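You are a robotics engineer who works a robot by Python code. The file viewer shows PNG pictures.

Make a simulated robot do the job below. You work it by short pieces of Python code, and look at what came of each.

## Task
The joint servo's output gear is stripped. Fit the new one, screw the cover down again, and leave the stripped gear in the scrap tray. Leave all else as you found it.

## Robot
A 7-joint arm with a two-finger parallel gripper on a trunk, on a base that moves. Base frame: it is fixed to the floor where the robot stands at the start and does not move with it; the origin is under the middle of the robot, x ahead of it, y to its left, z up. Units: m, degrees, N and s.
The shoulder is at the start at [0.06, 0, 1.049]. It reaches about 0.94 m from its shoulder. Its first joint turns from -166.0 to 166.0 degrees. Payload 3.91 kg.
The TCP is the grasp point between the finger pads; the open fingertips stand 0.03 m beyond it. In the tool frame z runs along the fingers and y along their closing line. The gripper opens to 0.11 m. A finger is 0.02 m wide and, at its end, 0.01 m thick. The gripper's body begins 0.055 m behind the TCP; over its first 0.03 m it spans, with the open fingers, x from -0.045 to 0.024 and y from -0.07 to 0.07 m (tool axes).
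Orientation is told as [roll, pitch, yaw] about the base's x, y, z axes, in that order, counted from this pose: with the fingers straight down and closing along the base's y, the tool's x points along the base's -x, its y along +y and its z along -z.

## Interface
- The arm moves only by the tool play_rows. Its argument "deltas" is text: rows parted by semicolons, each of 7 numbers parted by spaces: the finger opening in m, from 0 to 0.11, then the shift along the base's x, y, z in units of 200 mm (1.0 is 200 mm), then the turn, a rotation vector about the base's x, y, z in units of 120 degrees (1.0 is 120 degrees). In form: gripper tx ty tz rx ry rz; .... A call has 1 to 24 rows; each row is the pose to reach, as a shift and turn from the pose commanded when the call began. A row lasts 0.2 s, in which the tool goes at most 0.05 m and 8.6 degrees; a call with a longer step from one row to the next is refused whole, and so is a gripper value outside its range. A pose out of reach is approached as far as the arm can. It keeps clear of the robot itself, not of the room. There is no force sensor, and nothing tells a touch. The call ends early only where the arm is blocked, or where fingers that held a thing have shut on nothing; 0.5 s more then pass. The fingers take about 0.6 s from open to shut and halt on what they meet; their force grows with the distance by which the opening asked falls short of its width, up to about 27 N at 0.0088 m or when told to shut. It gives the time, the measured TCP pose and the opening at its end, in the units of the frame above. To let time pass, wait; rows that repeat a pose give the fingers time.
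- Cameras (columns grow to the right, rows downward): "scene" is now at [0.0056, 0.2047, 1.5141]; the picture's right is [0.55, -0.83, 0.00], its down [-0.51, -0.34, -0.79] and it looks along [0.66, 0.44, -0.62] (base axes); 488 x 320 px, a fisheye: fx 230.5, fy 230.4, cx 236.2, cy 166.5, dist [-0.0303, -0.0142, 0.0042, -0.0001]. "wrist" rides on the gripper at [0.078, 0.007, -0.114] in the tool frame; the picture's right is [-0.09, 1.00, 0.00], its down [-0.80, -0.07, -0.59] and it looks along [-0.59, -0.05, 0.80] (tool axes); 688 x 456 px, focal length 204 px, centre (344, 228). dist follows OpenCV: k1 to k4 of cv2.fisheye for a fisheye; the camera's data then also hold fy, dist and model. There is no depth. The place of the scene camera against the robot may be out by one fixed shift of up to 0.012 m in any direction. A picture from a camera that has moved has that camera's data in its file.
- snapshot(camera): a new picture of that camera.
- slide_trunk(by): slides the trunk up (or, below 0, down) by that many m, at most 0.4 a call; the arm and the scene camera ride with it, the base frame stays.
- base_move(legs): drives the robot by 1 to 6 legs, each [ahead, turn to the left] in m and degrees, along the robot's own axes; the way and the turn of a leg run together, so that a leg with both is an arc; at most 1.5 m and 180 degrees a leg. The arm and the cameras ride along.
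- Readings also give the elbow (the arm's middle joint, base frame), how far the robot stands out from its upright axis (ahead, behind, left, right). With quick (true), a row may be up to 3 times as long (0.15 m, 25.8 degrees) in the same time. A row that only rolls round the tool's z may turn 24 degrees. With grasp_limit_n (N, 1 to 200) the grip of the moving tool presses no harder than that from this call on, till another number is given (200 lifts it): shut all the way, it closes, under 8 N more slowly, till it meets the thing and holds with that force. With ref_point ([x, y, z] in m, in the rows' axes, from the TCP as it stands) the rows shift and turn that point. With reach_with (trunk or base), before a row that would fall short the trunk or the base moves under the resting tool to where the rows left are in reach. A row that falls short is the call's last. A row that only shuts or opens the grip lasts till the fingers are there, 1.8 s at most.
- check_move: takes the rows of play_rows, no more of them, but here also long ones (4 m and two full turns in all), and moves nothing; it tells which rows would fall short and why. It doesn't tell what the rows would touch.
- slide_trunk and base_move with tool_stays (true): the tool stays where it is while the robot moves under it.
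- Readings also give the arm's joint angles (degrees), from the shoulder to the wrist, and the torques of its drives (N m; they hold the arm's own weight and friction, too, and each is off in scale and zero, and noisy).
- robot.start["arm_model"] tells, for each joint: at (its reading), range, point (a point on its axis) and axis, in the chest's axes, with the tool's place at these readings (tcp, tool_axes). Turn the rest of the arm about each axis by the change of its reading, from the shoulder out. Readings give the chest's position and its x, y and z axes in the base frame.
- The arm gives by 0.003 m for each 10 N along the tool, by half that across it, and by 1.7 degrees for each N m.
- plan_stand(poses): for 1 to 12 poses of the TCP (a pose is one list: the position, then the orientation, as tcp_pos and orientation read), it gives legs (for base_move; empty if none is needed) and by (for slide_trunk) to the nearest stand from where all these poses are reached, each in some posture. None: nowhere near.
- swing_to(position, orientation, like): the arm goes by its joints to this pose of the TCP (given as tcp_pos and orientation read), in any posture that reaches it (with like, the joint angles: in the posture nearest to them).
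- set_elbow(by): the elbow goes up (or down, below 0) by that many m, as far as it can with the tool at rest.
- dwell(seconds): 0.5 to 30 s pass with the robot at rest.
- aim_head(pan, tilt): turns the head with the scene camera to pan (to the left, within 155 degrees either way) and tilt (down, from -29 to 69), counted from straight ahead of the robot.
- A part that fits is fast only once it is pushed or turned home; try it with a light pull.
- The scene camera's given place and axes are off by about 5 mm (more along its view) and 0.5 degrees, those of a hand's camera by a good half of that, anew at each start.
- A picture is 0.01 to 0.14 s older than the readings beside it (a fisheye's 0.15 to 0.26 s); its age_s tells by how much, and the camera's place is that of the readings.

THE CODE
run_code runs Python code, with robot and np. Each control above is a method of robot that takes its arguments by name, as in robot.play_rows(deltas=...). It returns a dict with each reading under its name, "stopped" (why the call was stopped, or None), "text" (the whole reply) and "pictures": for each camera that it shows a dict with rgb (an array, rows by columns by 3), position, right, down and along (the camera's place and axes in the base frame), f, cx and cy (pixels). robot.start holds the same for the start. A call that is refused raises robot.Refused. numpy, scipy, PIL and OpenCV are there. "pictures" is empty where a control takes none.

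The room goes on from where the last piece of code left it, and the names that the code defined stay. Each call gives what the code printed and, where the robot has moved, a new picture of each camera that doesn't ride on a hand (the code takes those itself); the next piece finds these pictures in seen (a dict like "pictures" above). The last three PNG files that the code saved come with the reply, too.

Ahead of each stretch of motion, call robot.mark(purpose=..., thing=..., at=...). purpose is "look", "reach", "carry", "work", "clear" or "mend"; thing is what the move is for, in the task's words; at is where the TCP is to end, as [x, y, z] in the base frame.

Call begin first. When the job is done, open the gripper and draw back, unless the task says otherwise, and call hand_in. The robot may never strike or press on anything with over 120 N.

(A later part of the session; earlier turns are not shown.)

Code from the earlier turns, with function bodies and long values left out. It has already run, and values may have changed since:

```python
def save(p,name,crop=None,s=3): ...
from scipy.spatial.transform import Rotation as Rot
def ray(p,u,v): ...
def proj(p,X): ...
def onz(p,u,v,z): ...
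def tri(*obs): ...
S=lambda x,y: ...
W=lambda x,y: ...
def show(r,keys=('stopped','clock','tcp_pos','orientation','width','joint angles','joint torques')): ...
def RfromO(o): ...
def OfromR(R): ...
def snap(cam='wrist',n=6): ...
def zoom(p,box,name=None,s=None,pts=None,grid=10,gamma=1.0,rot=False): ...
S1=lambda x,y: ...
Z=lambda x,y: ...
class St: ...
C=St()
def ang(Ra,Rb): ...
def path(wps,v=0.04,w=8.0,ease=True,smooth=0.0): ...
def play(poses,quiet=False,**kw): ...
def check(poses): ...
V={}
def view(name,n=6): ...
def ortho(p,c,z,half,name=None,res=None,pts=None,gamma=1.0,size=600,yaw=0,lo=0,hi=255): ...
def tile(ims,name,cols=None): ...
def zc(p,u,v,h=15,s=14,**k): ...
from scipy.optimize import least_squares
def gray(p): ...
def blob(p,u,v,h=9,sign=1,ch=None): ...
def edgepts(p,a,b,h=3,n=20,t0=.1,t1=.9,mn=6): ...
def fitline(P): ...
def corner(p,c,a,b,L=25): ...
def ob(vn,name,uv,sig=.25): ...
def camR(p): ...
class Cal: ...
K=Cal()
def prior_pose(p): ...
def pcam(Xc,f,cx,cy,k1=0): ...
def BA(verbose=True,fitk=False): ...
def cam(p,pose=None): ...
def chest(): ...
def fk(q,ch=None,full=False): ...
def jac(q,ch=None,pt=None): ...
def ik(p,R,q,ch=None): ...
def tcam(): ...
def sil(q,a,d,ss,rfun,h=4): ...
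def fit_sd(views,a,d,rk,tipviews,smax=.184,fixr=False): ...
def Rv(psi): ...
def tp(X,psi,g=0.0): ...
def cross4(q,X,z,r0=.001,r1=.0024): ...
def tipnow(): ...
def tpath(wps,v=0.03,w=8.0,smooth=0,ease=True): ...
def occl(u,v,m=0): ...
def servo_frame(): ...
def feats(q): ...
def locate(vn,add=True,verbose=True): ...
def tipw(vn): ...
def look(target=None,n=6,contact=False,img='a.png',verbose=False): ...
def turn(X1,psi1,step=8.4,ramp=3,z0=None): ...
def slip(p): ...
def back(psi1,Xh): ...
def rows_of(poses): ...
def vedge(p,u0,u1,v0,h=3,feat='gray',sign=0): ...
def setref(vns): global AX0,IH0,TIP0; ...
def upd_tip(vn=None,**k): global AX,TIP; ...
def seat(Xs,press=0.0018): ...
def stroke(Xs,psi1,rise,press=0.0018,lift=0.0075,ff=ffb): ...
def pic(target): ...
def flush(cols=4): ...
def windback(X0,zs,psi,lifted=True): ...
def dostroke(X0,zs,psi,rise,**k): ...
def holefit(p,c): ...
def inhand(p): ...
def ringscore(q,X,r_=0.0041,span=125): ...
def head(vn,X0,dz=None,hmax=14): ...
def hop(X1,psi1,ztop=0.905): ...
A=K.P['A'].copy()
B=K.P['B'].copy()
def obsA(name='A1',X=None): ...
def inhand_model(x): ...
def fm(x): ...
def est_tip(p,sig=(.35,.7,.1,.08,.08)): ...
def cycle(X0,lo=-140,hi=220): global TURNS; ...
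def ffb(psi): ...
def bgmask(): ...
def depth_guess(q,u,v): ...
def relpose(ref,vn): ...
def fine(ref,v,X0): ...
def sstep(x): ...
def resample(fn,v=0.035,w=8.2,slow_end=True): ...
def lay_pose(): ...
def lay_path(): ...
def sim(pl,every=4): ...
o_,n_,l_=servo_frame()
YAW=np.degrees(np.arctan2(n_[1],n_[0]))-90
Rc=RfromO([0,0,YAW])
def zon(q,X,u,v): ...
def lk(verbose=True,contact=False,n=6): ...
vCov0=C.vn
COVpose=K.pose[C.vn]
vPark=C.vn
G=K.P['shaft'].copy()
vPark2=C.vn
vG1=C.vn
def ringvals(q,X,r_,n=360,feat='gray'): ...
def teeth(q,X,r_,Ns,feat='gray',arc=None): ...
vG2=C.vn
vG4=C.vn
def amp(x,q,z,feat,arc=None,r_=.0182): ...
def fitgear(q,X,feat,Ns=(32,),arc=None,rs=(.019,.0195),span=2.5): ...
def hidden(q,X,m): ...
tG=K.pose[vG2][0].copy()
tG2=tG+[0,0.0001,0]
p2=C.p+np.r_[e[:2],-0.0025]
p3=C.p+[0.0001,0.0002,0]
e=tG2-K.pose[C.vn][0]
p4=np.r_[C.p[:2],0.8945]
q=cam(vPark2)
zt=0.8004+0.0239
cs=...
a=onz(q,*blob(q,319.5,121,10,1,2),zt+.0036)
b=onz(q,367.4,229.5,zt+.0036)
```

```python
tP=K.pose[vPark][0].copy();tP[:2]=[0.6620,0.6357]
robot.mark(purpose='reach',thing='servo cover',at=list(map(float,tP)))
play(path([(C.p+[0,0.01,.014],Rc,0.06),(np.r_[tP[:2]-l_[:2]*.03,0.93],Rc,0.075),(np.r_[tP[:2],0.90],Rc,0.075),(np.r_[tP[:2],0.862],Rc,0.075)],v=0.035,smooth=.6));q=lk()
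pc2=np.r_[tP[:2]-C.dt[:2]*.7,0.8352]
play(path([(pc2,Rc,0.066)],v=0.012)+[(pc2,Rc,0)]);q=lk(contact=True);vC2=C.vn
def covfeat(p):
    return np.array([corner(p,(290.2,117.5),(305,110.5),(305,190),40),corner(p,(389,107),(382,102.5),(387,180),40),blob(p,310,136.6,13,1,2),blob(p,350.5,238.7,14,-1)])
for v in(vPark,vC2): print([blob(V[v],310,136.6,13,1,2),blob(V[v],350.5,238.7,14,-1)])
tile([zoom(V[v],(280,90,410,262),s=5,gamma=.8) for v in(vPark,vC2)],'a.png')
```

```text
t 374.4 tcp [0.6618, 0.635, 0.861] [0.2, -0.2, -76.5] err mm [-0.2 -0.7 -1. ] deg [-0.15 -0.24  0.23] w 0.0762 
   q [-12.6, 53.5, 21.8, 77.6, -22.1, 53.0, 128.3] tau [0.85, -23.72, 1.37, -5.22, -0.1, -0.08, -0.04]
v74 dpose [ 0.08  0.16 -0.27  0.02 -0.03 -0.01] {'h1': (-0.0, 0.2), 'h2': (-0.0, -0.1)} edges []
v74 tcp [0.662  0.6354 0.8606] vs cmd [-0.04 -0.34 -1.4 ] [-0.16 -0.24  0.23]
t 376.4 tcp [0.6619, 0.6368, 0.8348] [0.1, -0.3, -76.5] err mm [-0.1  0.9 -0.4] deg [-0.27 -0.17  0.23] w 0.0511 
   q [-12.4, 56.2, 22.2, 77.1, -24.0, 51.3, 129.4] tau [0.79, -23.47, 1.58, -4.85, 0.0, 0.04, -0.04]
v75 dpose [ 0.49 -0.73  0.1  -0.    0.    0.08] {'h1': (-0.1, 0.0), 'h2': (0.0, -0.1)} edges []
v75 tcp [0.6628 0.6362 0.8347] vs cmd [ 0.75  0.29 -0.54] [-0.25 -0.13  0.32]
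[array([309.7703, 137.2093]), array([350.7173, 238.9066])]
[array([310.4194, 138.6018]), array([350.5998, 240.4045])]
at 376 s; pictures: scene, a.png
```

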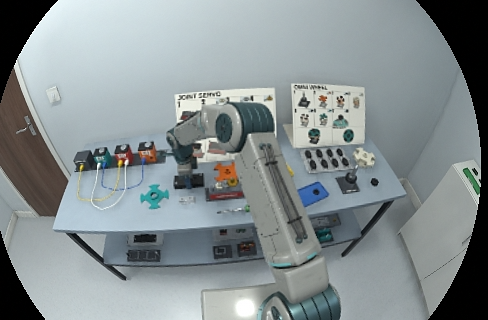

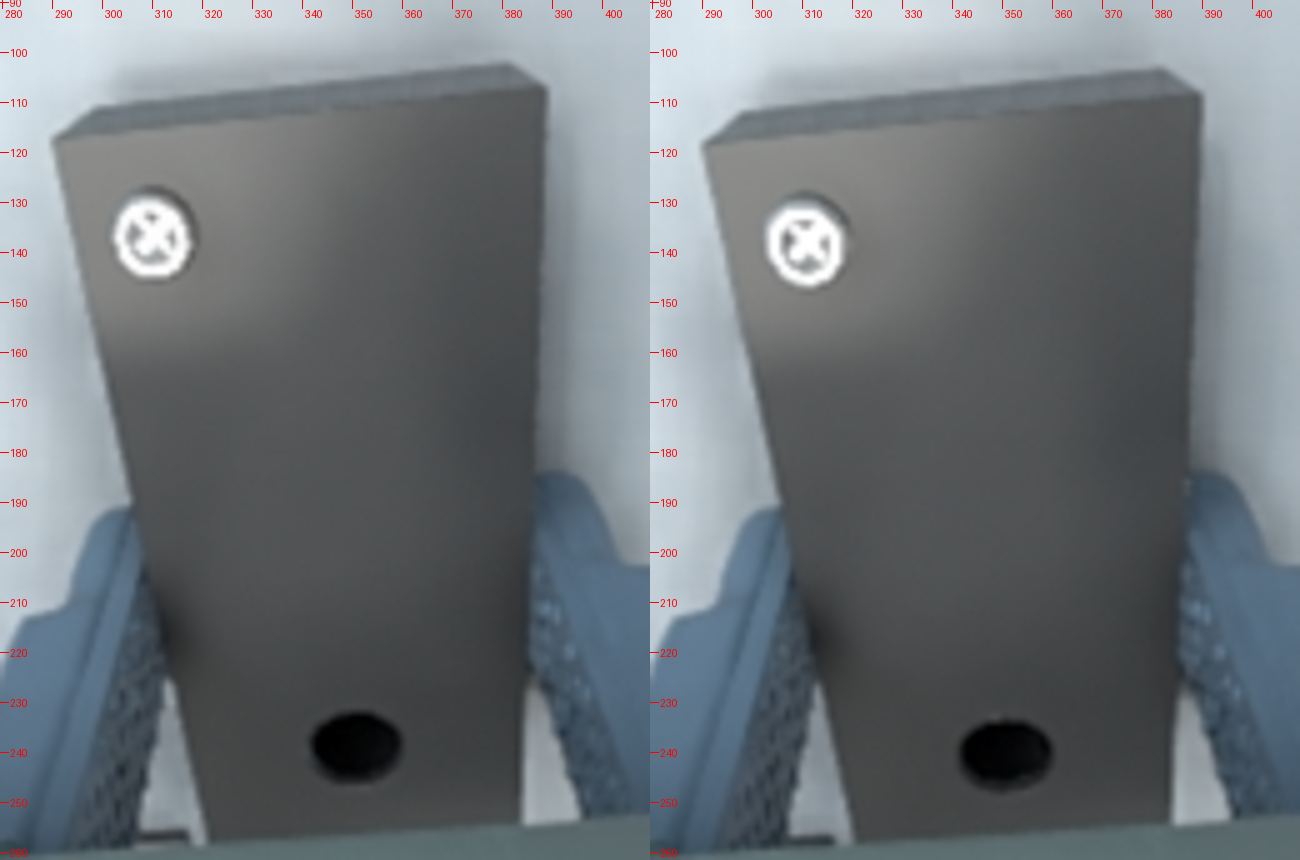

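```python
def coverfit(vn,t0,Rp,hole=True):
    p=V[vn];pose=(t0,Rp);cs=['cFL','cFR','cBR','cBL'];H=np.r_[G[:2],o_[2]]
    for it in range(3):
        q=cam(p,pose);E=[]
        for i in(0,2,3):
            a,b=K.P[cs[i]],K.P[cs[(i+1)%4]];e=proj(q,[a,b]);P=edgepts(q,e[0],e[1],h=2.5,n=40,t0=.03,t1=.97,mn=2.5)
            P=np.array([x for x in P if x[1]<180 or 230<x[1]<250]);E.append((a,b,P))
        hb=blob(p,*proj(q,H)[0],14,-1) if hole else None
        mk=lambda x:(t0+x[:3]*1e-3,Rot.from_rotvec(x[3:],degrees=True).as_matrix()@Rp)
        def rs(x):
            q=cam(p,mk(x));o=[] if hb is None else [(proj(q,H)[0]-hb)/.1]
            for a,b,P in E:
                e=proj(q,[a,b]);d=e[1]-e[0];d/=np.linalg.norm(d);o.append((P-e[0])@[-d[1],d[0]]/.4)
            return np.r_[np.concatenate(o),x[:3]/[3,3,1],x[3:]/[.2,.2,1]]
        s=least_squares(rs,np.zeros(6),loss='soft_l1');pose=mk(s.x)
    print(vn,s.x.round(2),[len(e[2]) for e in E]);return pose
locate(vCov0);print(K.pose[vCov0][0],COVpose[0])
pa=coverfit(vPark,*COVpose);coverfit(vCov0,*COVpose,hole=False);pb=coverfit(vC2,*COVpose)
tC,RC=pb;print(tC,OfromR(RC),OfromR(pa[1]))
Rc2=RfromO([0,0,YAW-0.15])
robot.mark(purpose='carry',thing='servo cover',at=list(map(float,tC)))
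pl=path([(np.r_[pc2[:2],0.90],Rc,0),(np.r_[(pc2-l_*.015)[:2],0.938],Rc,0),(np.r_[tC[:2],0.94],Rc2,0),(np.r_[tC[:2],0.928],Rc2,0)],v=0.02,smooth=.4)
play(pl);q=lk();print((tC-K.pose[C.vn][0])*1e3,Rot.from_matrix(RC@K.pose[C.vn][1].T).as_rotvec(degrees=True));zoom(q,(230,20,470,270),'a.png',s=4,grid=20)
```

```text
v57 dpose [-0.21 -0.26  0.33 -0.02 -0.03 -0.02] {'bFL': (-0.0, -0.0), 'bBL': (0.1, 0.1), 'sq': (-0.0, -0.1)} edges []
[0.6312 0.4837 0.8812] [0.6308 0.4833 0.8808]
v59 [-0.42 -0.29 -0.28 -0.89 -0.29 -0.32] [21, 23, 39]
v57 [-0.33 -0.18 -0.35 -0.46 -0.07 -0.24] [21, 23, 38]
v75 [-0.49  0.11 -1.66 -1.08 -0.3  -0.03] [22, 23, 40]
[0.6303 0.4834 0.8792] [  0.0438  -0.8818 -76.7676] [  0.0838  -0.6917 -77.0506]
t 379.9 tcp [0.6295, 0.4831, 0.9285] [0.1, -0.1, -77.0] err mm [-0.8 -0.3  0.5] deg [-0.07 -0.12 -0.12] w 0.0511 
   q [5.3, 34.4, 25.8, 102.7, -19.8, 47.3, 119.3] tau [0.32, -18.52, 0.96, -5.2, -0.01, -0.06, -0.01]
v76 dpose [ 0.19 -0.16 -0.24 -0.02 -0.    0.01] {'bFL': (-0.0, -0.2), 'bBL': (-0.1, 0.1), 'sq': (0.1, 0.0)} edges []
v76 tcp [0.63   0.4829 0.9281] vs cmd [-0.38 -0.55  0.11] [-0.19 -0.11 -0.13]
[  0.3772   0.547  -48.9286] [-0.6625 -0.1368  0.2411]
at 380 s; pictures: scene, a.png
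```

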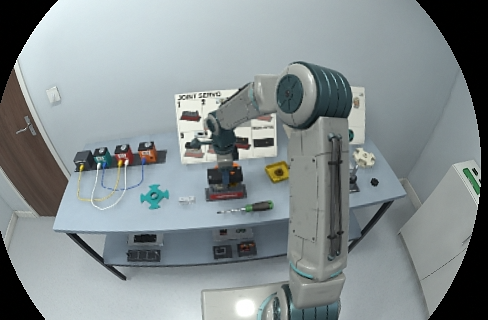

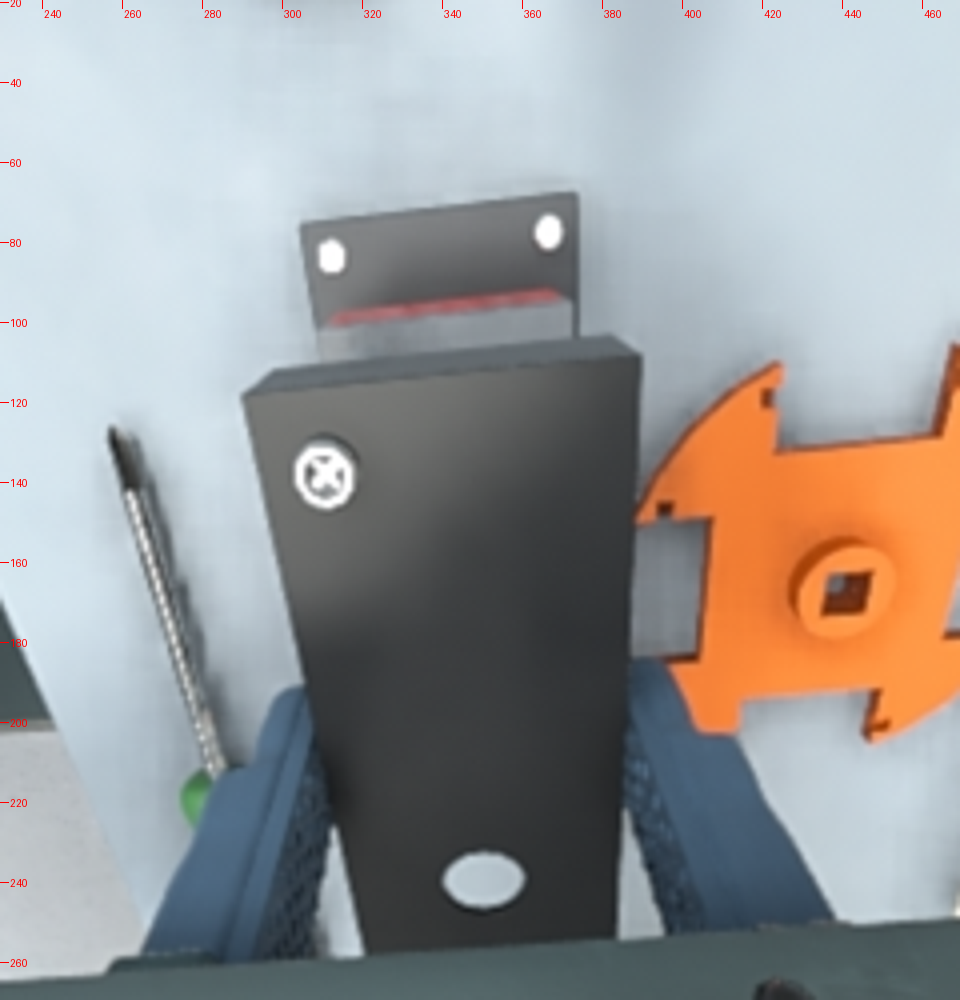

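```python
tC=np.array([0.63085,0.4840,0.8798]);Rc2=RfromO([0,0,YAW+0.2])
e=tC-K.pose[C.vn][0];play(path([(np.r_[C.p[:2]+e[:2]*.9,0.903],Rc2,0)],v=0.01));q=lk();e=tC-K.pose[C.vn][0];print(e*1e3,OfromR(K.pose[C.vn][1]))
zoom(q,(270,60,420,270),'a.png',s=5,grid=20,gamma=.8)
```

```text
t 381.1 tcp [0.631, 0.4845, 0.9047] [0.1, -0.1, -76.5] err mm [-0.1  0.1  1.7] deg [-0.07 -0.12  0.03] w 0.0511 
   q [4.2, 36.8, 24.4, 103.3, -21.0, 44.3, 119.6] tau [0.66, -18.53, 0.66, -5.43, -0.12, 0.08, -0.07]
v77 dpose [-0.56 -0.63 -0.11 -0.07  0.05  0.03] {'bFL': (-0.1, -0.1), 'bBL': (0.1, 0.1), 'sq': (0.0, -0.0)} edges []
v77 tcp [0.6305 0.4838 0.9035] vs cmd [-0.61 -0.67  0.51] [-0.16 -0.09  0.07]
[  0.3206   0.2342 -23.7074] [  0.0529  -0.1739 -76.4563]
at 381 s; pictures: scene, a.png
```

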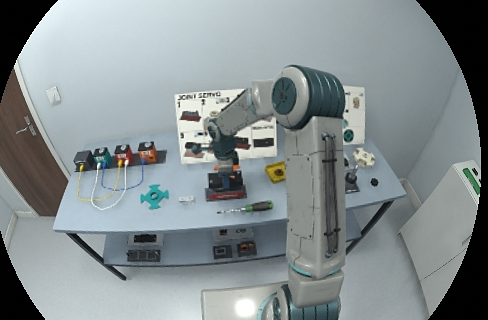

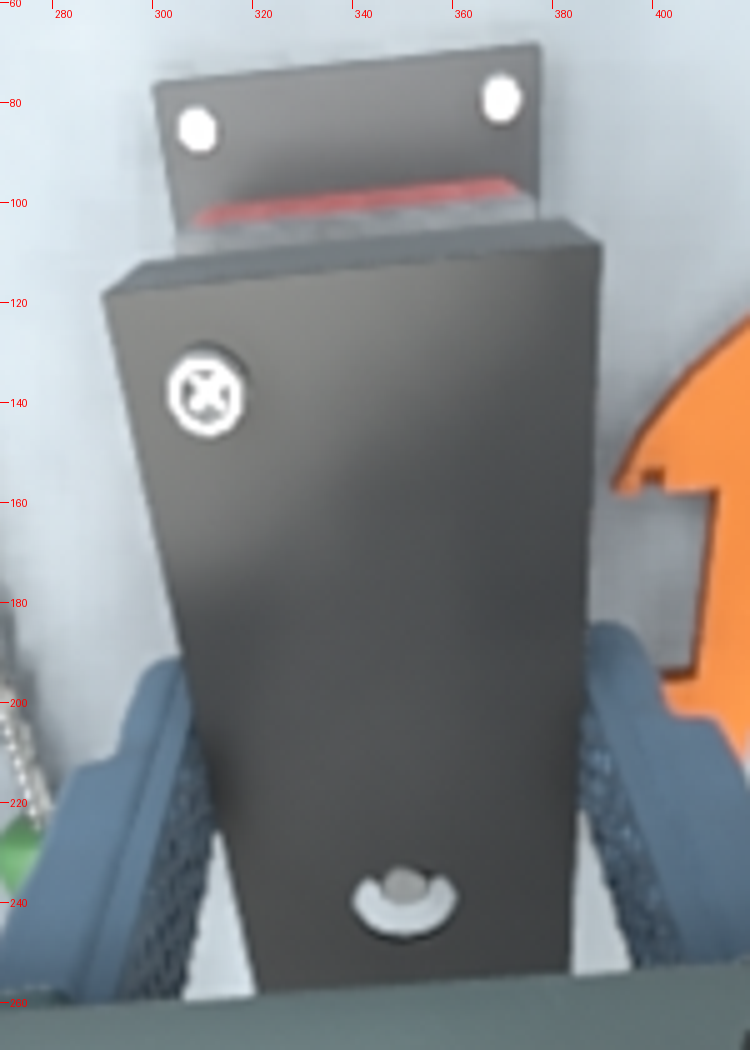

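```python
xy=C.p[:2]+e[:2]*.8
for zs in((.901,.899,.897,.8955),(.8935,.8915,.8895,.888)):
    play([(np.r_[xy,z],Rc2,0) for z in zs]);q=lk(contact=True);e=tC-K.pose[C.vn][0];print(e*1e3,blob(q,310,138.6,13,1,2))
    if C.dt[2]>1.8:break
zoom(q,(270,60,420,270),'a.png',s=5,grid=20,gamma=.8)
```

```text
t 382.1 tcp [0.6313, 0.4837, 0.8977] [0.1, 0.1, -76.4] err mm [-0.1 -0.9  2.2] deg [ 0.12 -0.07  0.13] w 0.0511 
   q [4.0, 37.5, 24.1, 103.2, -21.1, 43.7, 119.7] tau [0.67, -17.06, 1.4, -4.35, 0.0, -0.05, -0.03]
v78 dpose [ 0.26  0.07  0.04  0.   -0.05 -0.03] {'bFL': (-0.1, -0.1), 'bBL': (0.1, 0.2), 'sq': (0.0, -0.1)} edges []
v78 tcp [0.6313 0.4841 0.8977] vs cmd [-0.05 -0.48  2.15] [ 0.09 -0.09  0.08]
[ -0.4968  -0.1454 -17.8504] [310.4157 138.6481]
t 383.1 tcp [0.6325, 0.4837, 0.8928] [0.0, 0.4, -76.9] err mm [ 1.1 -0.9  4.8] deg [ 0.39  0.09 -0.37] w 0.0514 
   q [4.1, 38.1, 24.0, 103.2, -20.8, 43.1, 119.5] tau [-0.89, -13.35, 0.64, -2.38, -0.22, -0.52, -0.15]
v79 dpose [-1.24 -0.02  0.22  0.    0.08  0.03] {'bFL': (0.0, -0.0), 'bBL': (0.2, 0.2), 'sq': (0.0, -0.1)} edges []
v79 tcp [0.6315 0.4828 0.8929] vs cmd [ 0.09 -1.79  4.87] [ 0.38  0.19 -0.28]
[ -0.6399   1.1708 -13.0652] [310.0328 142.032 ]
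at 383 s; pictures: scene, a.png
```

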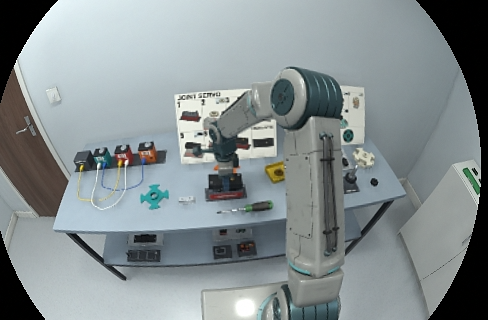

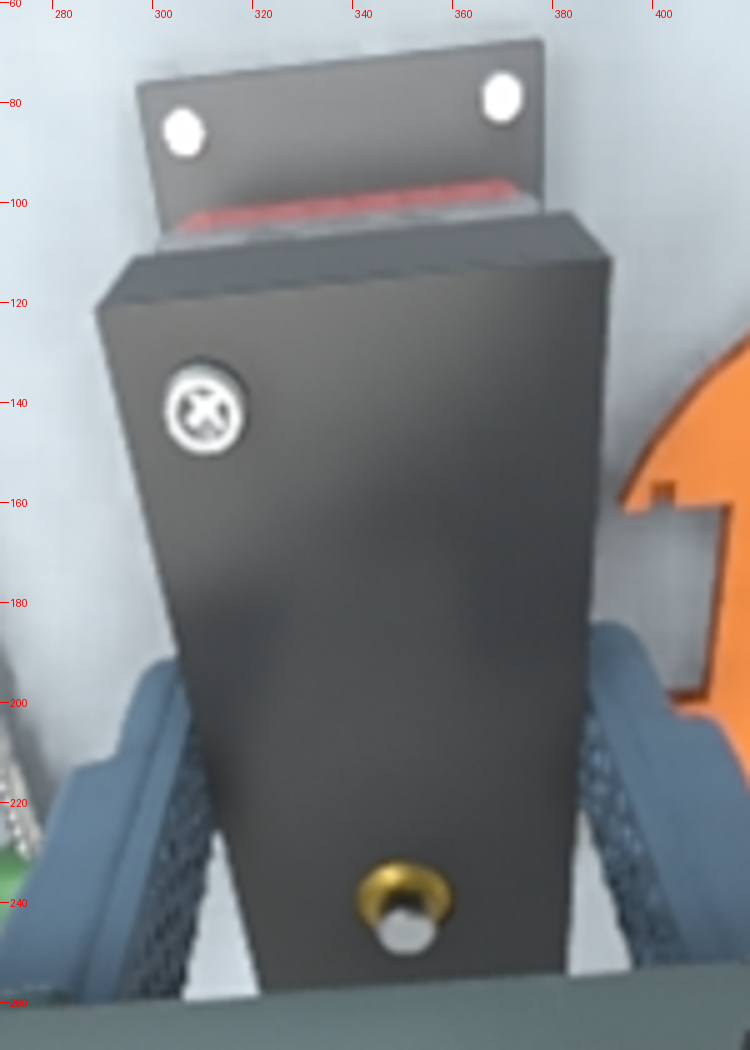

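```python
def covpts(p,g):
    tFL,tBL,bFL,bBL=[np.array(x,float) for x in g]
    left=fitline(edgepts(p,tFL,(304.3,187),n=25));right=fitline(edgepts(p,tBL,(387.6,181),n=25))
    top=fitline(edgepts(p,tFL,tBL,h=2,n=30,mn=1.5));bot=fitline(edgepts(p,bFL,bBL,h=2,n=30))
    X=lambda a,b:(lambda x:x[:2]/x[2])(np.cross(a,b))
    return np.array([X(left,top),X(right,top),X(bot,[1,0,-340]),blob(p,310,tFL[1]+20.5,13,1,2)])
g0=[(290.2,118.6),(390,108.3),(298,112),(382.3,103.2)];g1=[(288.6,121.6),(391.8,111.3),(296.3,110.8),(383.6,101.6)]
P0=covpts(V['v77'],g0);P1=covpts(V['v79'],g1);print(P0,covpts(V['v78'],g0),P1)
tile([zoom(V[v],(280,90,400,160),s=6,gamma=.8) for v in('v78','v79')]+[zoom(V[v],(310,215,390,262),s=9,gamma=.7) for v in('v78','v79')],'a.png',2)
qq=cam(vG2);pa_=K.P['postA'];wall=[o_+a*n_+b*l_ for a in np.arange(-.0257,0,.002) for b in(.0597,.0567)]+[o_+a*n_+b*l_ for a in(-.0257,-.0227) for b in np.arange(.03,.06,.002)]
tile([ortho(qq,pa_,.867,.014,size=600,yaw=YAW+90,pts=wall),ortho(cam(vG4),B,.867,.014,size=600,yaw=YAW+90,pts=[2*o_-w for w in wall])],'b.png')
```

```text
[[289.7398 119.1208]
 [390.1925 107.7358]
 [340.     107.2509]
 [310.5044 138.631 ]] [[289.7284 119.1394]
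 [390.2137 107.6915]
 [340.     107.245 ]
 [310.4157 138.6481]] [[288.1686 121.4138]
 [392.0342 110.7429]
 [340.     106.0664]
 [310.032  142.0217]]
at 383 s; pictures: a.png, b.png
```

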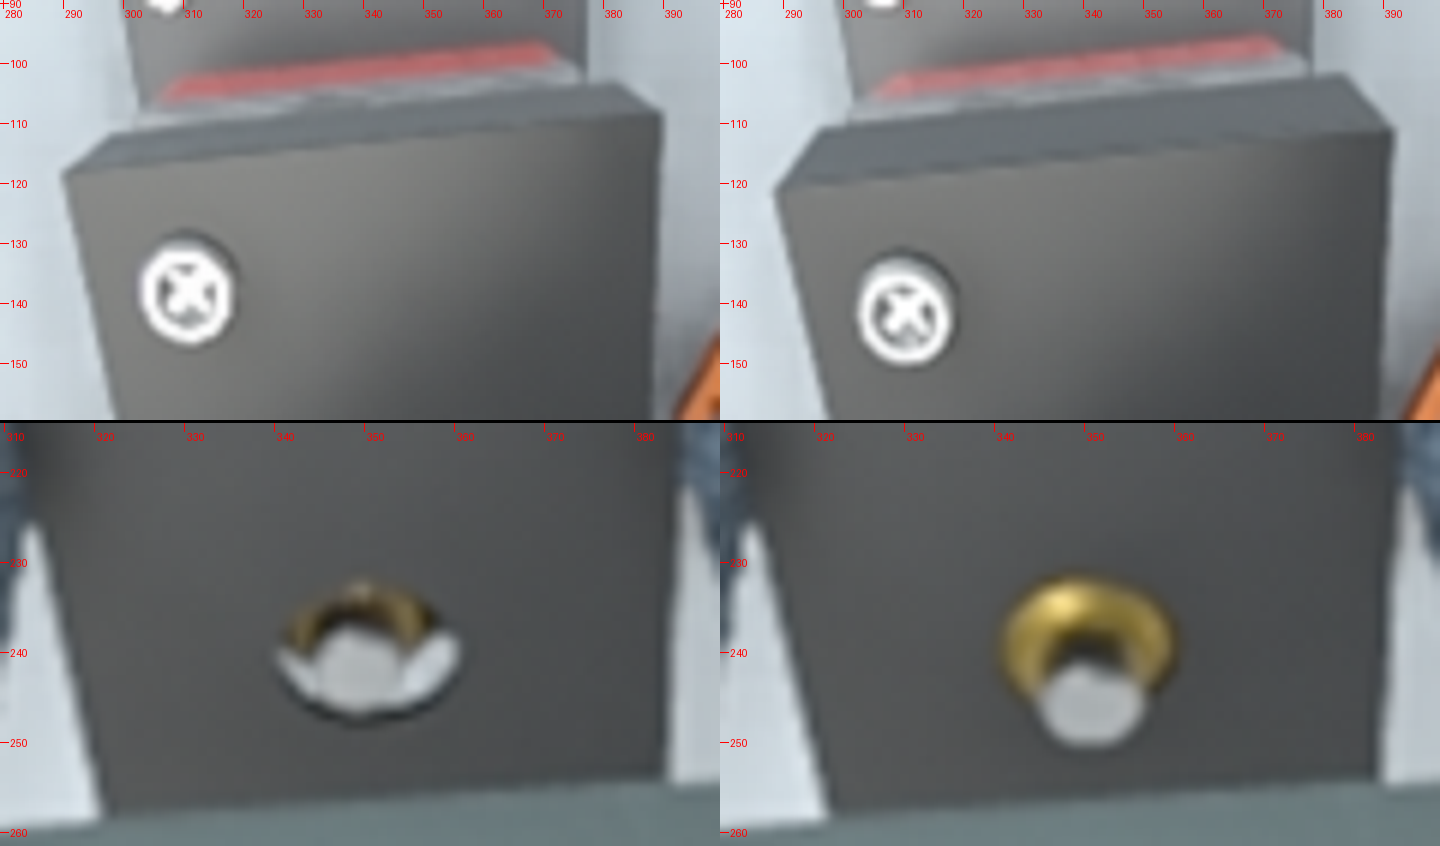

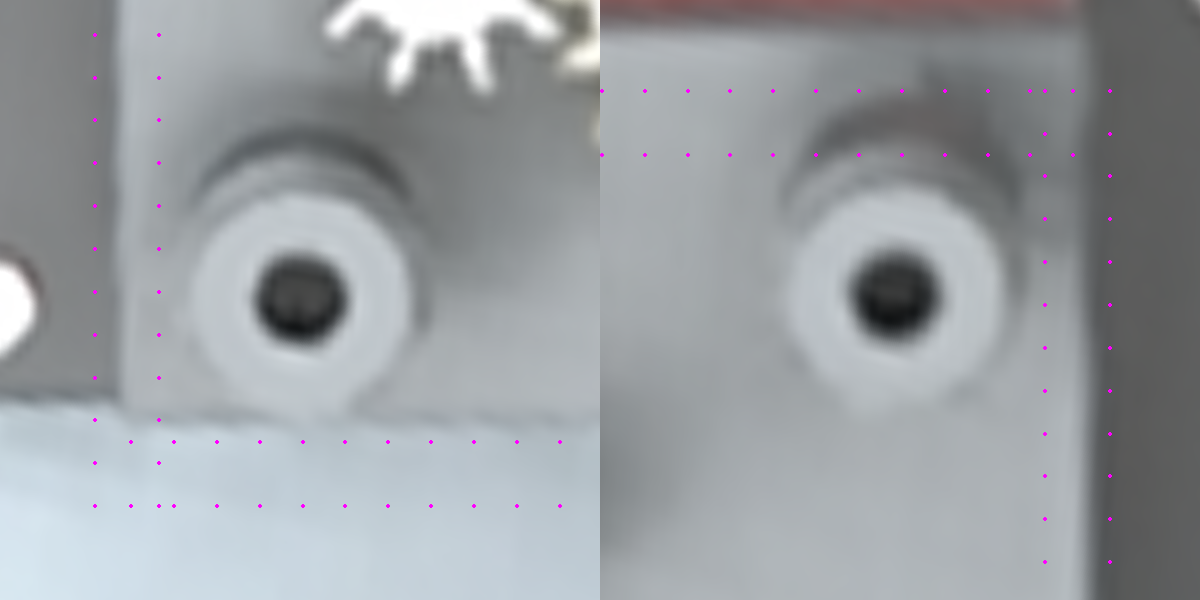

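```python
g57=[(290.2,117.5),(389,107),(298.3,111),(381.7,102.2)]
P57=covpts(V[vCov0],g57);P58=covpts(V['v58'],g57);print(P57,P58)
t57,R57=K.pose[vCov0];q=cam(vCov0)
Wd=np.array([onz(q,*P58[0],o_[2]),onz(q,*P58[1],o_[2]),onz(q,*P58[2],.846),onz(q,*P58[3],A[2]),onz(q,350.717,238.907,o_[2])]);M0=(Wd-t57)@R57
NL=np.array([n_,l_,[0,0,1]]);print((Wd-o_)@NL.T*1e3)
def cov_inhand(P,hole=None,hsig=.15,ysig=.1):
    c=np.array([0,0,.02])
    def mk(x): Rr=Rot.from_rotvec(x[3:],degrees=True).as_matrix();return Rr,c-Rr@c+x[:3]*1e-3
    def rs(x):
        Rr,tt=mk(x);u=proj(tcam(),M0@Rr.T+tt);o=[(u[:2]-P[:2]).ravel()/[.1,.2,.1,.2],[(u[2,1]+(u[2,0]-340)*.105-P[2,1])/.1],(u[3]-P[3])/.5,[x[1]/ysig,x[3]/.1,x[5]/.2]]
        if hole is not None:o.append((u[4]-hole)/hsig)
        return np.concatenate(o)
    s=least_squares(rs,np.zeros(6));print('in-hand change',s.x.round(2),'res',np.abs(s.fun).max().round(1));return mk(s.x)
KEY=np.array([np.r_[A[:2],.846],np.r_[B[:2],.846],np.r_[G[:2],.868],np.r_[o_[:2],.858]])
def cov_err(vn,ih):
    t,R=K.pose[vn];X=(((KEY-t57)@R57)@ih[0].T+ih[1])@R.T+t;e=(X-KEY)@NL.T*1e3;Rw=Rot.from_matrix(R@ih[0]@R57.T).as_rotvec(degrees=True)@NL.T
    print(vn,'cover offset n,l,z at A,B,hole,mid',e.round(2).tolist(),'rot n,l,z',Rw.round(2));return e,Rw
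ih0=cov_inhand(P0,np.array([350.6,240.40]))
for v in('v77','v78'):cov_err(v,ih0)
cov_err('v58',(np.eye(3),np.zeros(3)))
ih1=cov_inhand(P1,np.array([350.6,239.0]),.6);cov_err('v79',ih1);
```

```text
[[289.5864 117.5463]
 [388.9332 107.0269]
 [340.     106.4213]
 [308.7648 139.1544]] [[289.587  117.5675]
 [388.9277 107.2122]
 [340.     106.361 ]
 [309.8252 137.1135]]
[[-25.4838  59.8999   0.    ]
 [ 26.3792  60.0041   0.    ]
 [  0.8543  60.2867 -23.8665]
 [-16.0508  50.1817   3.5688]
 [  0.8875 -25.3894   0.    ]]
in-hand change [-0.31  0.14 -1.47  0.04  0.1   0.18] res 3.6
v77 cover offset n,l,z at A,B,hole,mid [[-0.43, -0.24, 23.6], [-0.2, -0.17, 24.04], [-0.35, -0.14, 23.9], [-0.37, -0.17, 23.82]] rot n,l,z [-0.17 -0.25  0.14]
v78 cover offset n,l,z at A,B,hole,mid [[0.48, 0.08, 17.94], [0.73, 0.16, 17.99], [0.55, 0.09, 17.94], [0.54, 0.1, 17.97]] rot n,l,z [ 0.07 -0.31  0.14]
v58 cover offset n,l,z at A,B,hole,mid [[0.03, -0.68, 8.91], [0.21, -0.62, 8.95], [0.16, -0.65, 8.94], [0.12, -0.65, 8.93]] rot n,l,z [-0.02 -0.02  0.1 ]
in-hand change [-0.14  0.16 -1.92  0.04  4.09  0.22] res 1.6
v79 cover offset n,l,z at A,B,hole,mid [[0.59, 0.16, 17.58], [0.12, 0.31, 9.96], [0.19, -1.38, 11.71], [0.33, -0.69, 13.73]] rot n,l,z [ 4.4  -0.11 -0.27]
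at 383 s; pictures: none, as the robot has not moved
```

```python
def cov_target(ih,dz):
    Rd=R57@ih[0].T;X=KEY[3]+n_*-0.0005+[0,0,dz];return X-Rd@(ih[0]@(R57.T@(KEY[3]-t57))+ih[1]),Rd
td,Rd=cov_target(ih1,0.0205);print(td,OfromR(Rd),C.p)
robot.mark(purpose='mend',thing='servo cover',at=list(map(float,td)))
pl=path([(np.r_[C.p[:2],0.8955],Rc2,0),(td-[-0.0002,-0.0008,0.0003],Rd,0)],v=0.003,w=1.5,ease=False)
play(pl);q=lk(contact=True)
P=covpts(q,g1);ih=cov_inhand(P);e,Rw=cov_err(C.vn,ih)
tile([zoom(q,(280,90,400,160),s=6,gamma=.8),zoom(q,(310,215,390,262),s=9,gamma=.7)],'a.png',2)
```

```text
[0.6302 0.4849 0.8997] [ -0.2056  -3.9868 -76.5331] [0.6314 0.4846 0.888 ]
t 384.7 tcp [0.6312, 0.4865, 0.8997] [0.1, -3.8, -76.5] err mm [0.8 0.8 0.3] deg [ 0.25 -0.25  0.05] w 0.0514 
   q [0.2, 37.1, 21.5, 102.5, -23.3, 45.7, 122.8] tau [0.84, -19.47, 0.89, -4.81, 0.0, -0.09, 0.01]
v80 dpose [-0.96 -0.56 -0.45 -0.06  0.11 -0.06] {'bFL': (-0.1, -0.0), 'bBL': (0.1, 0.1), 'sq': (0.2, -0.0)} edges []
v80 tcp [0.6302 0.4859 0.8994] vs cmd [-0.17  0.23  0.03] [ 0.14 -0.12  0.01]
in-hand change [-0.08  0.23 -2.26  0.06  4.33  0.17] res 2.3
v80 cover offset n,l,z at A,B,hole,mid [[-0.14, 1.18, 20.83], [-0.03, 1.22, 20.3], [-0.11, 1.07, 20.41], [-0.12, 1.13, 20.56]] rot n,l,z [ 0.35 -0.13  0.06]
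at 385 s; pictures: scene, a.png
```

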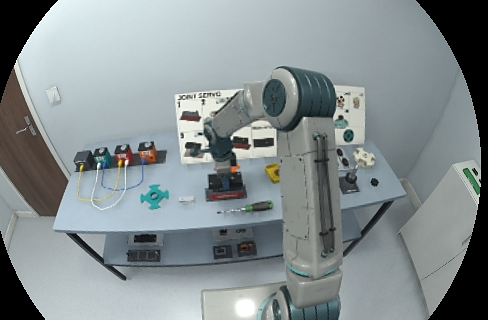

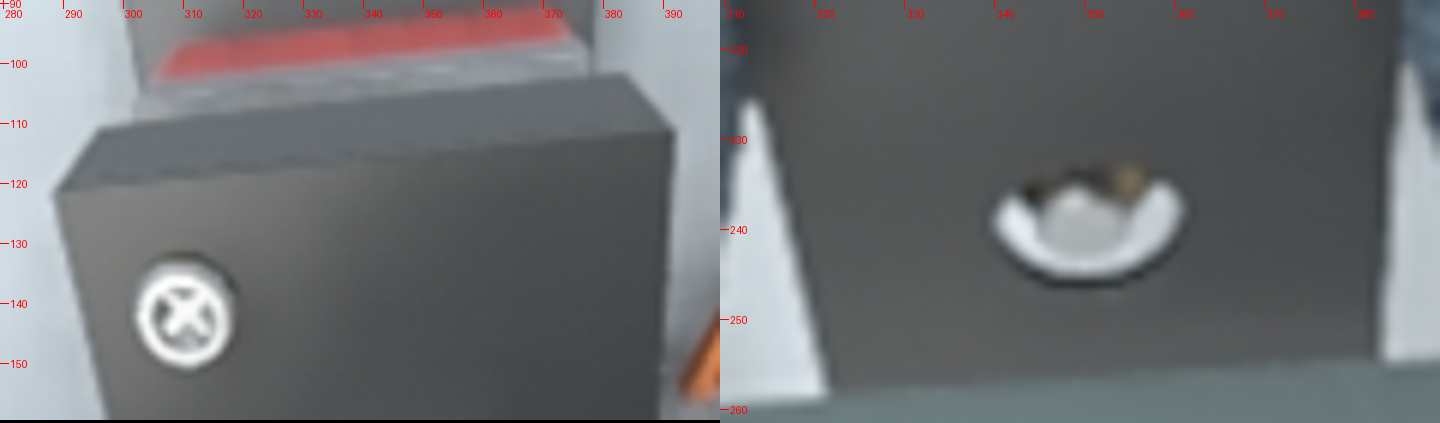

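```python
ih=cov_inhand(P,np.array([350.5,239.0]),.3)
def cov_look():
    global ih,q
    q=lk(contact=True,verbose=False);Pn=covpts(q,g1);print('feat shift',(Pn-P).round(2).tolist());e,Rw=cov_err(C.vn,ih);return e,np.abs(Pn-P)[:3].max()
def cov_corr(e,k=1): return ((-0.5-e[3,0])*n_+(-0.2-e[3,1])*l_)*1e-3*k
e,_=cov_err(C.vn,ih)
robot.mark(purpose='carry',thing='servo cover',at=[0.6303,0.4847,0.879])
play([(C.p+cov_corr(e)+[0,0,-0.0013],Rd,0)]);e,sh=cov_look()
if np.linalg.norm(cov_corr(e))<0.0005:
    p5=C.p+cov_corr(e,.8);play([(p5+[0,0,-d*1e-3],Rd,0) for d in(.8,2,3.2)]);e,sh=cov_look()
tile([zoom(q,(280,90,400,160),s=6,gamma=.8),zoom(q,(310,215,390,262),s=9,gamma=.7)],'a.png',2)
```

```text
in-hand change [-0.08  0.18 -1.9   0.06  4.57  0.21] res 2.6
v80 cover offset n,l,z at A,B,hole,mid [[-0.15, 1.24, 20.69], [-0.12, 1.25, 19.74], [-0.18, 1.02, 19.95], [-0.16, 1.12, 20.22]] rot n,l,z [ 0.58 -0.13  0.02]
t 385.4 tcp [0.6315, 0.4841, 0.8989] [0.1, -3.7, -76.5] err mm [ 1.1 -0.2  0.8] deg [ 0.35 -0.23  0.05] w 0.0514 
   q [0.5, 37.2, 21.4, 102.7, -23.3, 45.5, 122.6] tau [0.14, -18.95, 0.38, -4.99, -0.17, 0.04, 0.03]
v81 tcp [0.6306 0.4842 0.8988] vs cmd [ 0.23 -0.1   0.72] [ 0.25 -0.12  0.  ]
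feat shift [[0.0, 0.02], [-0.05, 0.1], [0.0, -0.0], [-0.02, -0.07]]
v81 cover offset n,l,z at A,B,hole,mid [[-0.15, -0.44, 20.16], [-0.13, -0.43, 19.04], [-0.19, -0.7, 19.29], [-0.17, -0.58, 19.6]] rot n,l,z [ 0.69 -0.16  0.01]
at 385 s; pictures: scene, a.png
```

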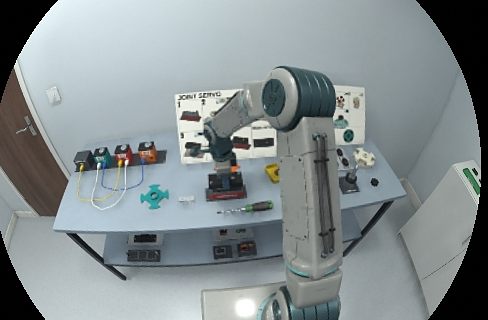

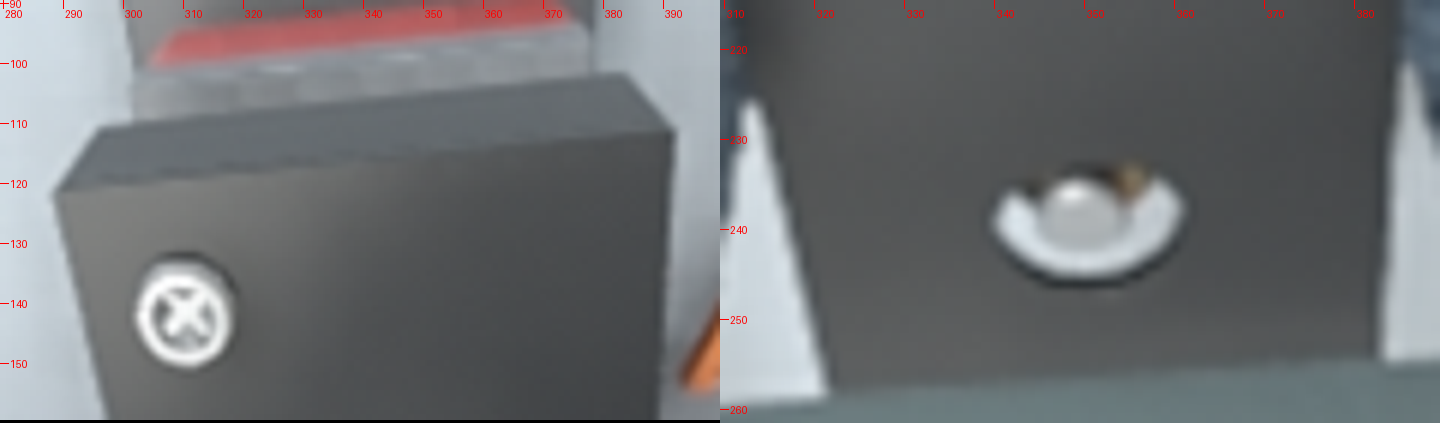

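```python
dR=Rot.from_rotvec(n_*-0.4,degrees=True).as_matrix();cmid=C.p+C.R@[0,0,.02];Rd=dR@Rd
p5=cmid-Rd@[0,0,.02]+cov_corr(e,.9)-n_*0.0001
play([(p5+[0,0,-d*1e-3],Rd,0) for d in(.5,1.5,2.6,3.7)]);e,sh=cov_look()
for k in range(2):
    if C.dt[2]>0.0015 or sh>0.35: break
    p5=C.p+cov_corr(e,.6);play([(p5+[0,0,-d*1e-3],Rd,0) for d in(1.2,2.6,4)]);e,sh=cov_look()
tile([zoom(q,(280,90,400,160),s=6,gamma=.8),zoom(q,(310,215,390,262),s=9,gamma=.7)],'a.png',2)
```

```text
t 386.4 tcp [0.6305, 0.4849, 0.895] [0.0, -4.2, -76.6] err mm [0.6 0.2 0.6] deg [ 0.23 -0.16 -0.05] w 0.0514 
   q [-0.2, 37.5, 20.9, 102.7, -23.7, 45.4, 123.1] tau [0.6, -18.87, 0.64, -5.06, -0.03, 0.14, 0.01]
v82 tcp [0.6295 0.4846 0.8956] vs cmd [-0.34 -0.08  1.22] [ 0.12 -0.18 -0.02]
feat shift [[-0.0, 0.04], [-0.02, 0.05], [0.0, 0.01], [-0.05, -0.07]]
v82 cover offset n,l,z at A,B,hole,mid [[-1.07, -0.11, 16.48], [-1.09, -0.11, 16.32], [-1.15, -0.17, 16.33], [-1.12, -0.14, 16.4]] rot n,l,z [ 0.15 -0.18 -0.01]
t 387.3 tcp [0.6317, 0.4853, 0.891] [0.0, -4.2, -76.6] err mm [1.5 0.5 0.6] deg [ 0.23 -0.16 -0.05] w 0.0514 
   q [-0.4, 38.0, 20.6, 102.6, -23.9, 44.9, 123.3] tau [0.53, -19.13, 0.44, -5.05, -0.16, 0.03, -0.01]
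v83 tcp [0.6306 0.485  0.8905] vs cmd [0.37 0.21 0.18] [ 0.15 -0.12  0.01]
feat shift [[-0.03, 0.01], [-0.06, 0.07], [0.0, -0.02], [-0.09, -0.07]]
v83 cover offset n,l,z at A,B,hole,mid [[0.01, -0.01, 11.49], [0.04, 0.0, 11.21], [-0.02, -0.08, 11.26], [-0.0, -0.05, 11.35]] rot n,l,z [ 0.2  -0.13  0.02]
t 388.2 tcp [0.6298, 0.4844, 0.8873] [0.1, -4.3, -76.5] err mm [-0.2 -0.2  0.9] deg [ 0.16 -0.28  0.06] w 0.0514 
   q [-0.6, 38.1, 20.4, 103.1, -24.2, 44.2, 123.5] tau [0.09, -19.26, 0.57, -3.74, 0.1, 0.44, 0.06]
v84 tcp [0.6295 0.4842 0.8869] vs cmd [-0.44 -0.45  0.53] [ 0.16 -0.25  0.02]
feat shift [[-0.01, 0.02], [-0.06, 0.09], [0.0, -0.04], [-0.09, -0.22]]
v84 cover offset n,l,z at A,B,hole,mid [[-1.17, -0.57, 7.79], [-1.12, -0.56, 7.63], [-1.23, -0.63, 7.63], [-1.2, -0.6, 7.71]] rot n,l,z [ 0.18 -0.26  0.03]
at 388 s; pictures: scene, a.png
```

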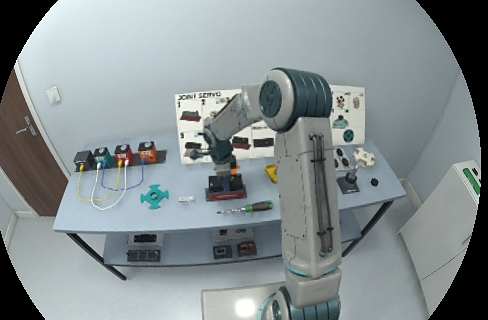

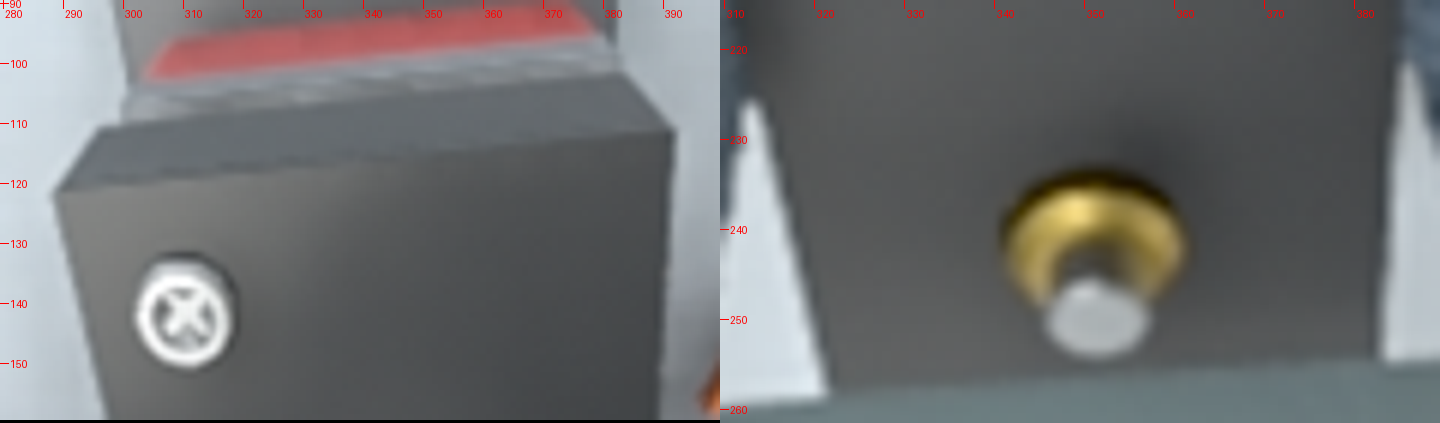

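```python
p5=C.p+cov_corr(e,.55);play([(p5+[0,0,-d*1e-3],Rd,0) for d in(.8,2,3.2,4.2)]);e,sh=cov_look()
if C.dt[2]<0.0016 and sh<0.35:
    p5=C.p+cov_corr(e,.55);d_=e[3,2]+1.2;play([(p5+[0,0,-d*d_*1e-3],Rd,0) for d in(.25,.5,.75,1)]);e,sh=cov_look()
tile([zoom(V[v],(280,90,410,262),s=5,gamma=.8) for v in(vCov0,C.vn)],'a.png')
```

```text
t 389.3 tcp [0.6299, 0.4841, 0.8824] [0.0, -4.2, -76.6] err mm [-0.4 -0.8  0.2] deg [ 0.23 -0.16 -0.05] w 0.0514 
   q [-0.8, 38.8, 20.1, 102.9, -24.2, 43.9, 123.6] tau [0.33, -19.28, 0.65, -4.38, -0.21, 0.01, 0.05]
v85 tcp [0.6299 0.4846 0.8823] vs cmd [-0.4  -0.32  0.12] [ 0.13 -0.29 -0.04]
feat shift [[-0.03, -0.0], [-0.07, 0.02], [0.0, 0.1], [2.79, -2.36]]
v85 cover offset n,l,z at A,B,hole,mid [[-0.63, -0.24, 3.13], [-0.69, -0.26, 3.06], [-0.79, -0.3, 3.03], [-0.73, -0.27, 3.09]] rot n,l,z [ 0.14 -0.3  -0.03]
t 390.3 tcp [0.6309, 0.485, 0.8784] [0.1, -4.4, -76.5] err mm [0.5 0.  0.5] deg [ 0.06 -0.3   0.06] w 0.0514 
   q [-1.1, 39.0, 19.8, 102.9, -24.5, 43.5, 124.0] tau [0.14, -18.04, 0.4, -3.41, 0.09, 0.23, 0.09]
v86 tcp [0.6303 0.4847 0.8793] vs cmd [-0.09 -0.24  1.43] [-0.04 -0.27  0.04]
feat shift [[0.01, -0.01], [-0.06, 0.06], [0.0, 0.22], [1.22, -0.79]]
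v86 cover offset n,l,z at A,B,hole,mid [[-0.3, -0.3, 0.03], [-0.22, -0.28, 0.19], [-0.33, -0.28, 0.12], [-0.31, -0.29, 0.11]] rot n,l,z [-0.02 -0.23  0.05]
at 391 s; pictures: scene, a.png
```

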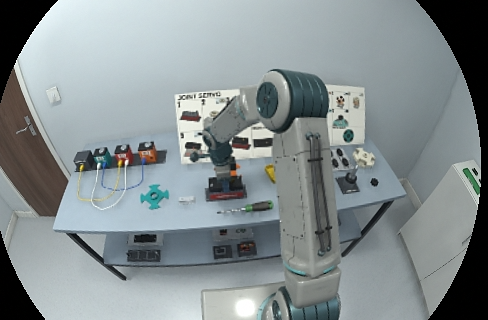

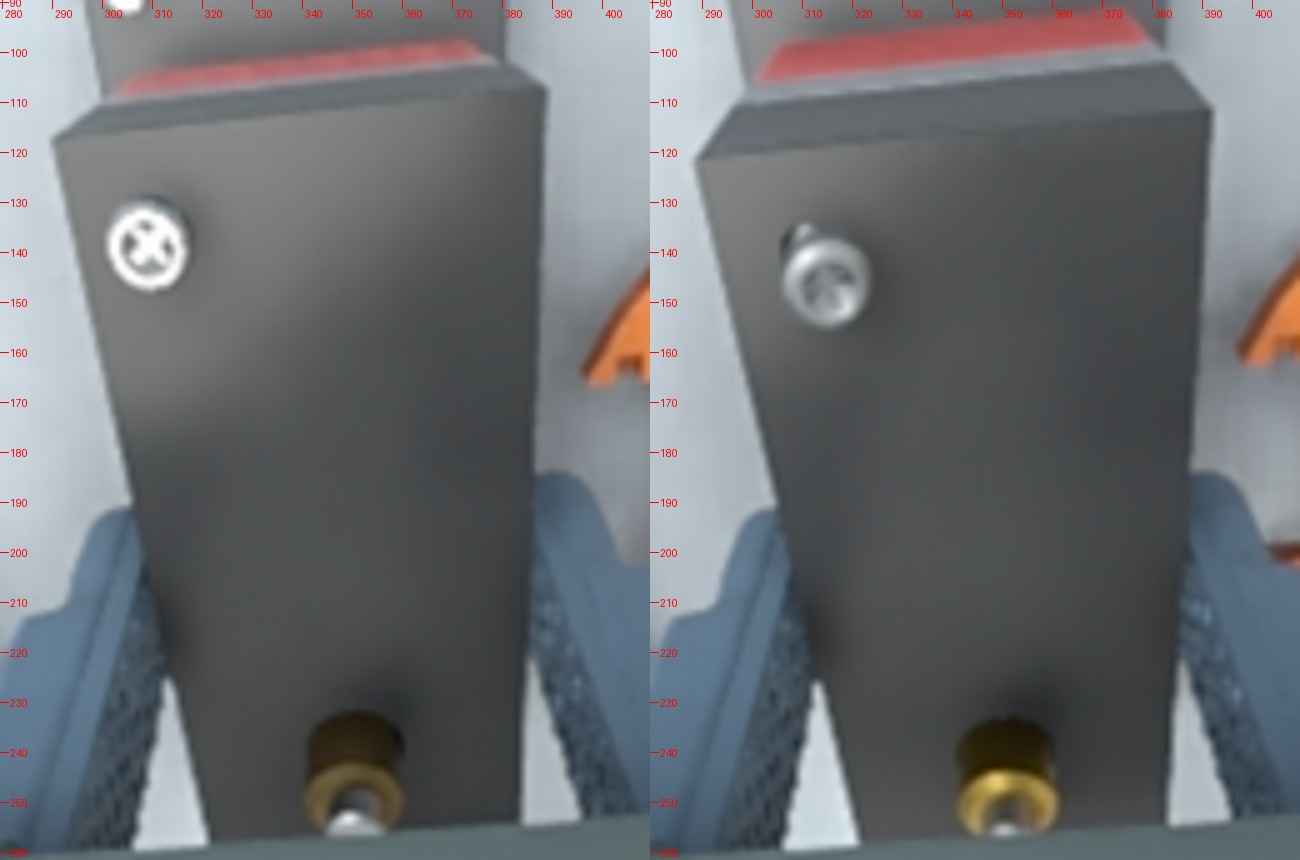

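```python
vSeat=C.vn;p6=C.p+[0,0,0.0005]
robot.mark(purpose='clear',thing='servo cover',at=list(map(float,p6+[0,0,.043])))
play([(p6,Rd,0.066),(p6+[0,0,.015],Rd,0.072),(p6+[0,0,.035],Rd,0.072),(p6+[0,0,.045],Rd,0.072)]);COVER=True;q=lk();vS1=C.vn
tile([zoom(q,(280,80,410,262),s=5,gamma=.8)],'a.png')
tile([ortho(cam(v),X,X[2]+.0042,.012,size=450,yaw=YAW+90,pts=[X],gamma=.8) for v,X in((vSeat,A),(vS1,A),(vS1,B),(vCov0,A),('v56',A),('v56',B))],'b.png',3)
```

```text
t 392.1 tcp [0.6315, 0.4863, 0.9239] [0.0, -4.6, -76.4] err mm [1.1 1.3 0.5] deg [-0.16 -0.25  0.15] w 0.0721 
   q [1.1, 35.1, 23.0, 101.5, -23.2, 49.4, 122.6] tau [0.16, -18.06, 0.7, -5.41, -0.08, 0.18, 0.0]
v87 dpose [-0.42 -0.34 -0.41 -0.01  0.01 -0.03] {'bFL': (-0.0, -0.0), 'bBL': (0.1, 0.1), 'sq': (-0.0, -0.0)} edges [8, 9, 13]
v87 tcp [0.6306 0.4855 0.9228] vs cmd [ 0.21  0.54 -0.53] [-0.23 -0.25  0.05]
at 392 s; pictures: scene, a.png, b.png
```

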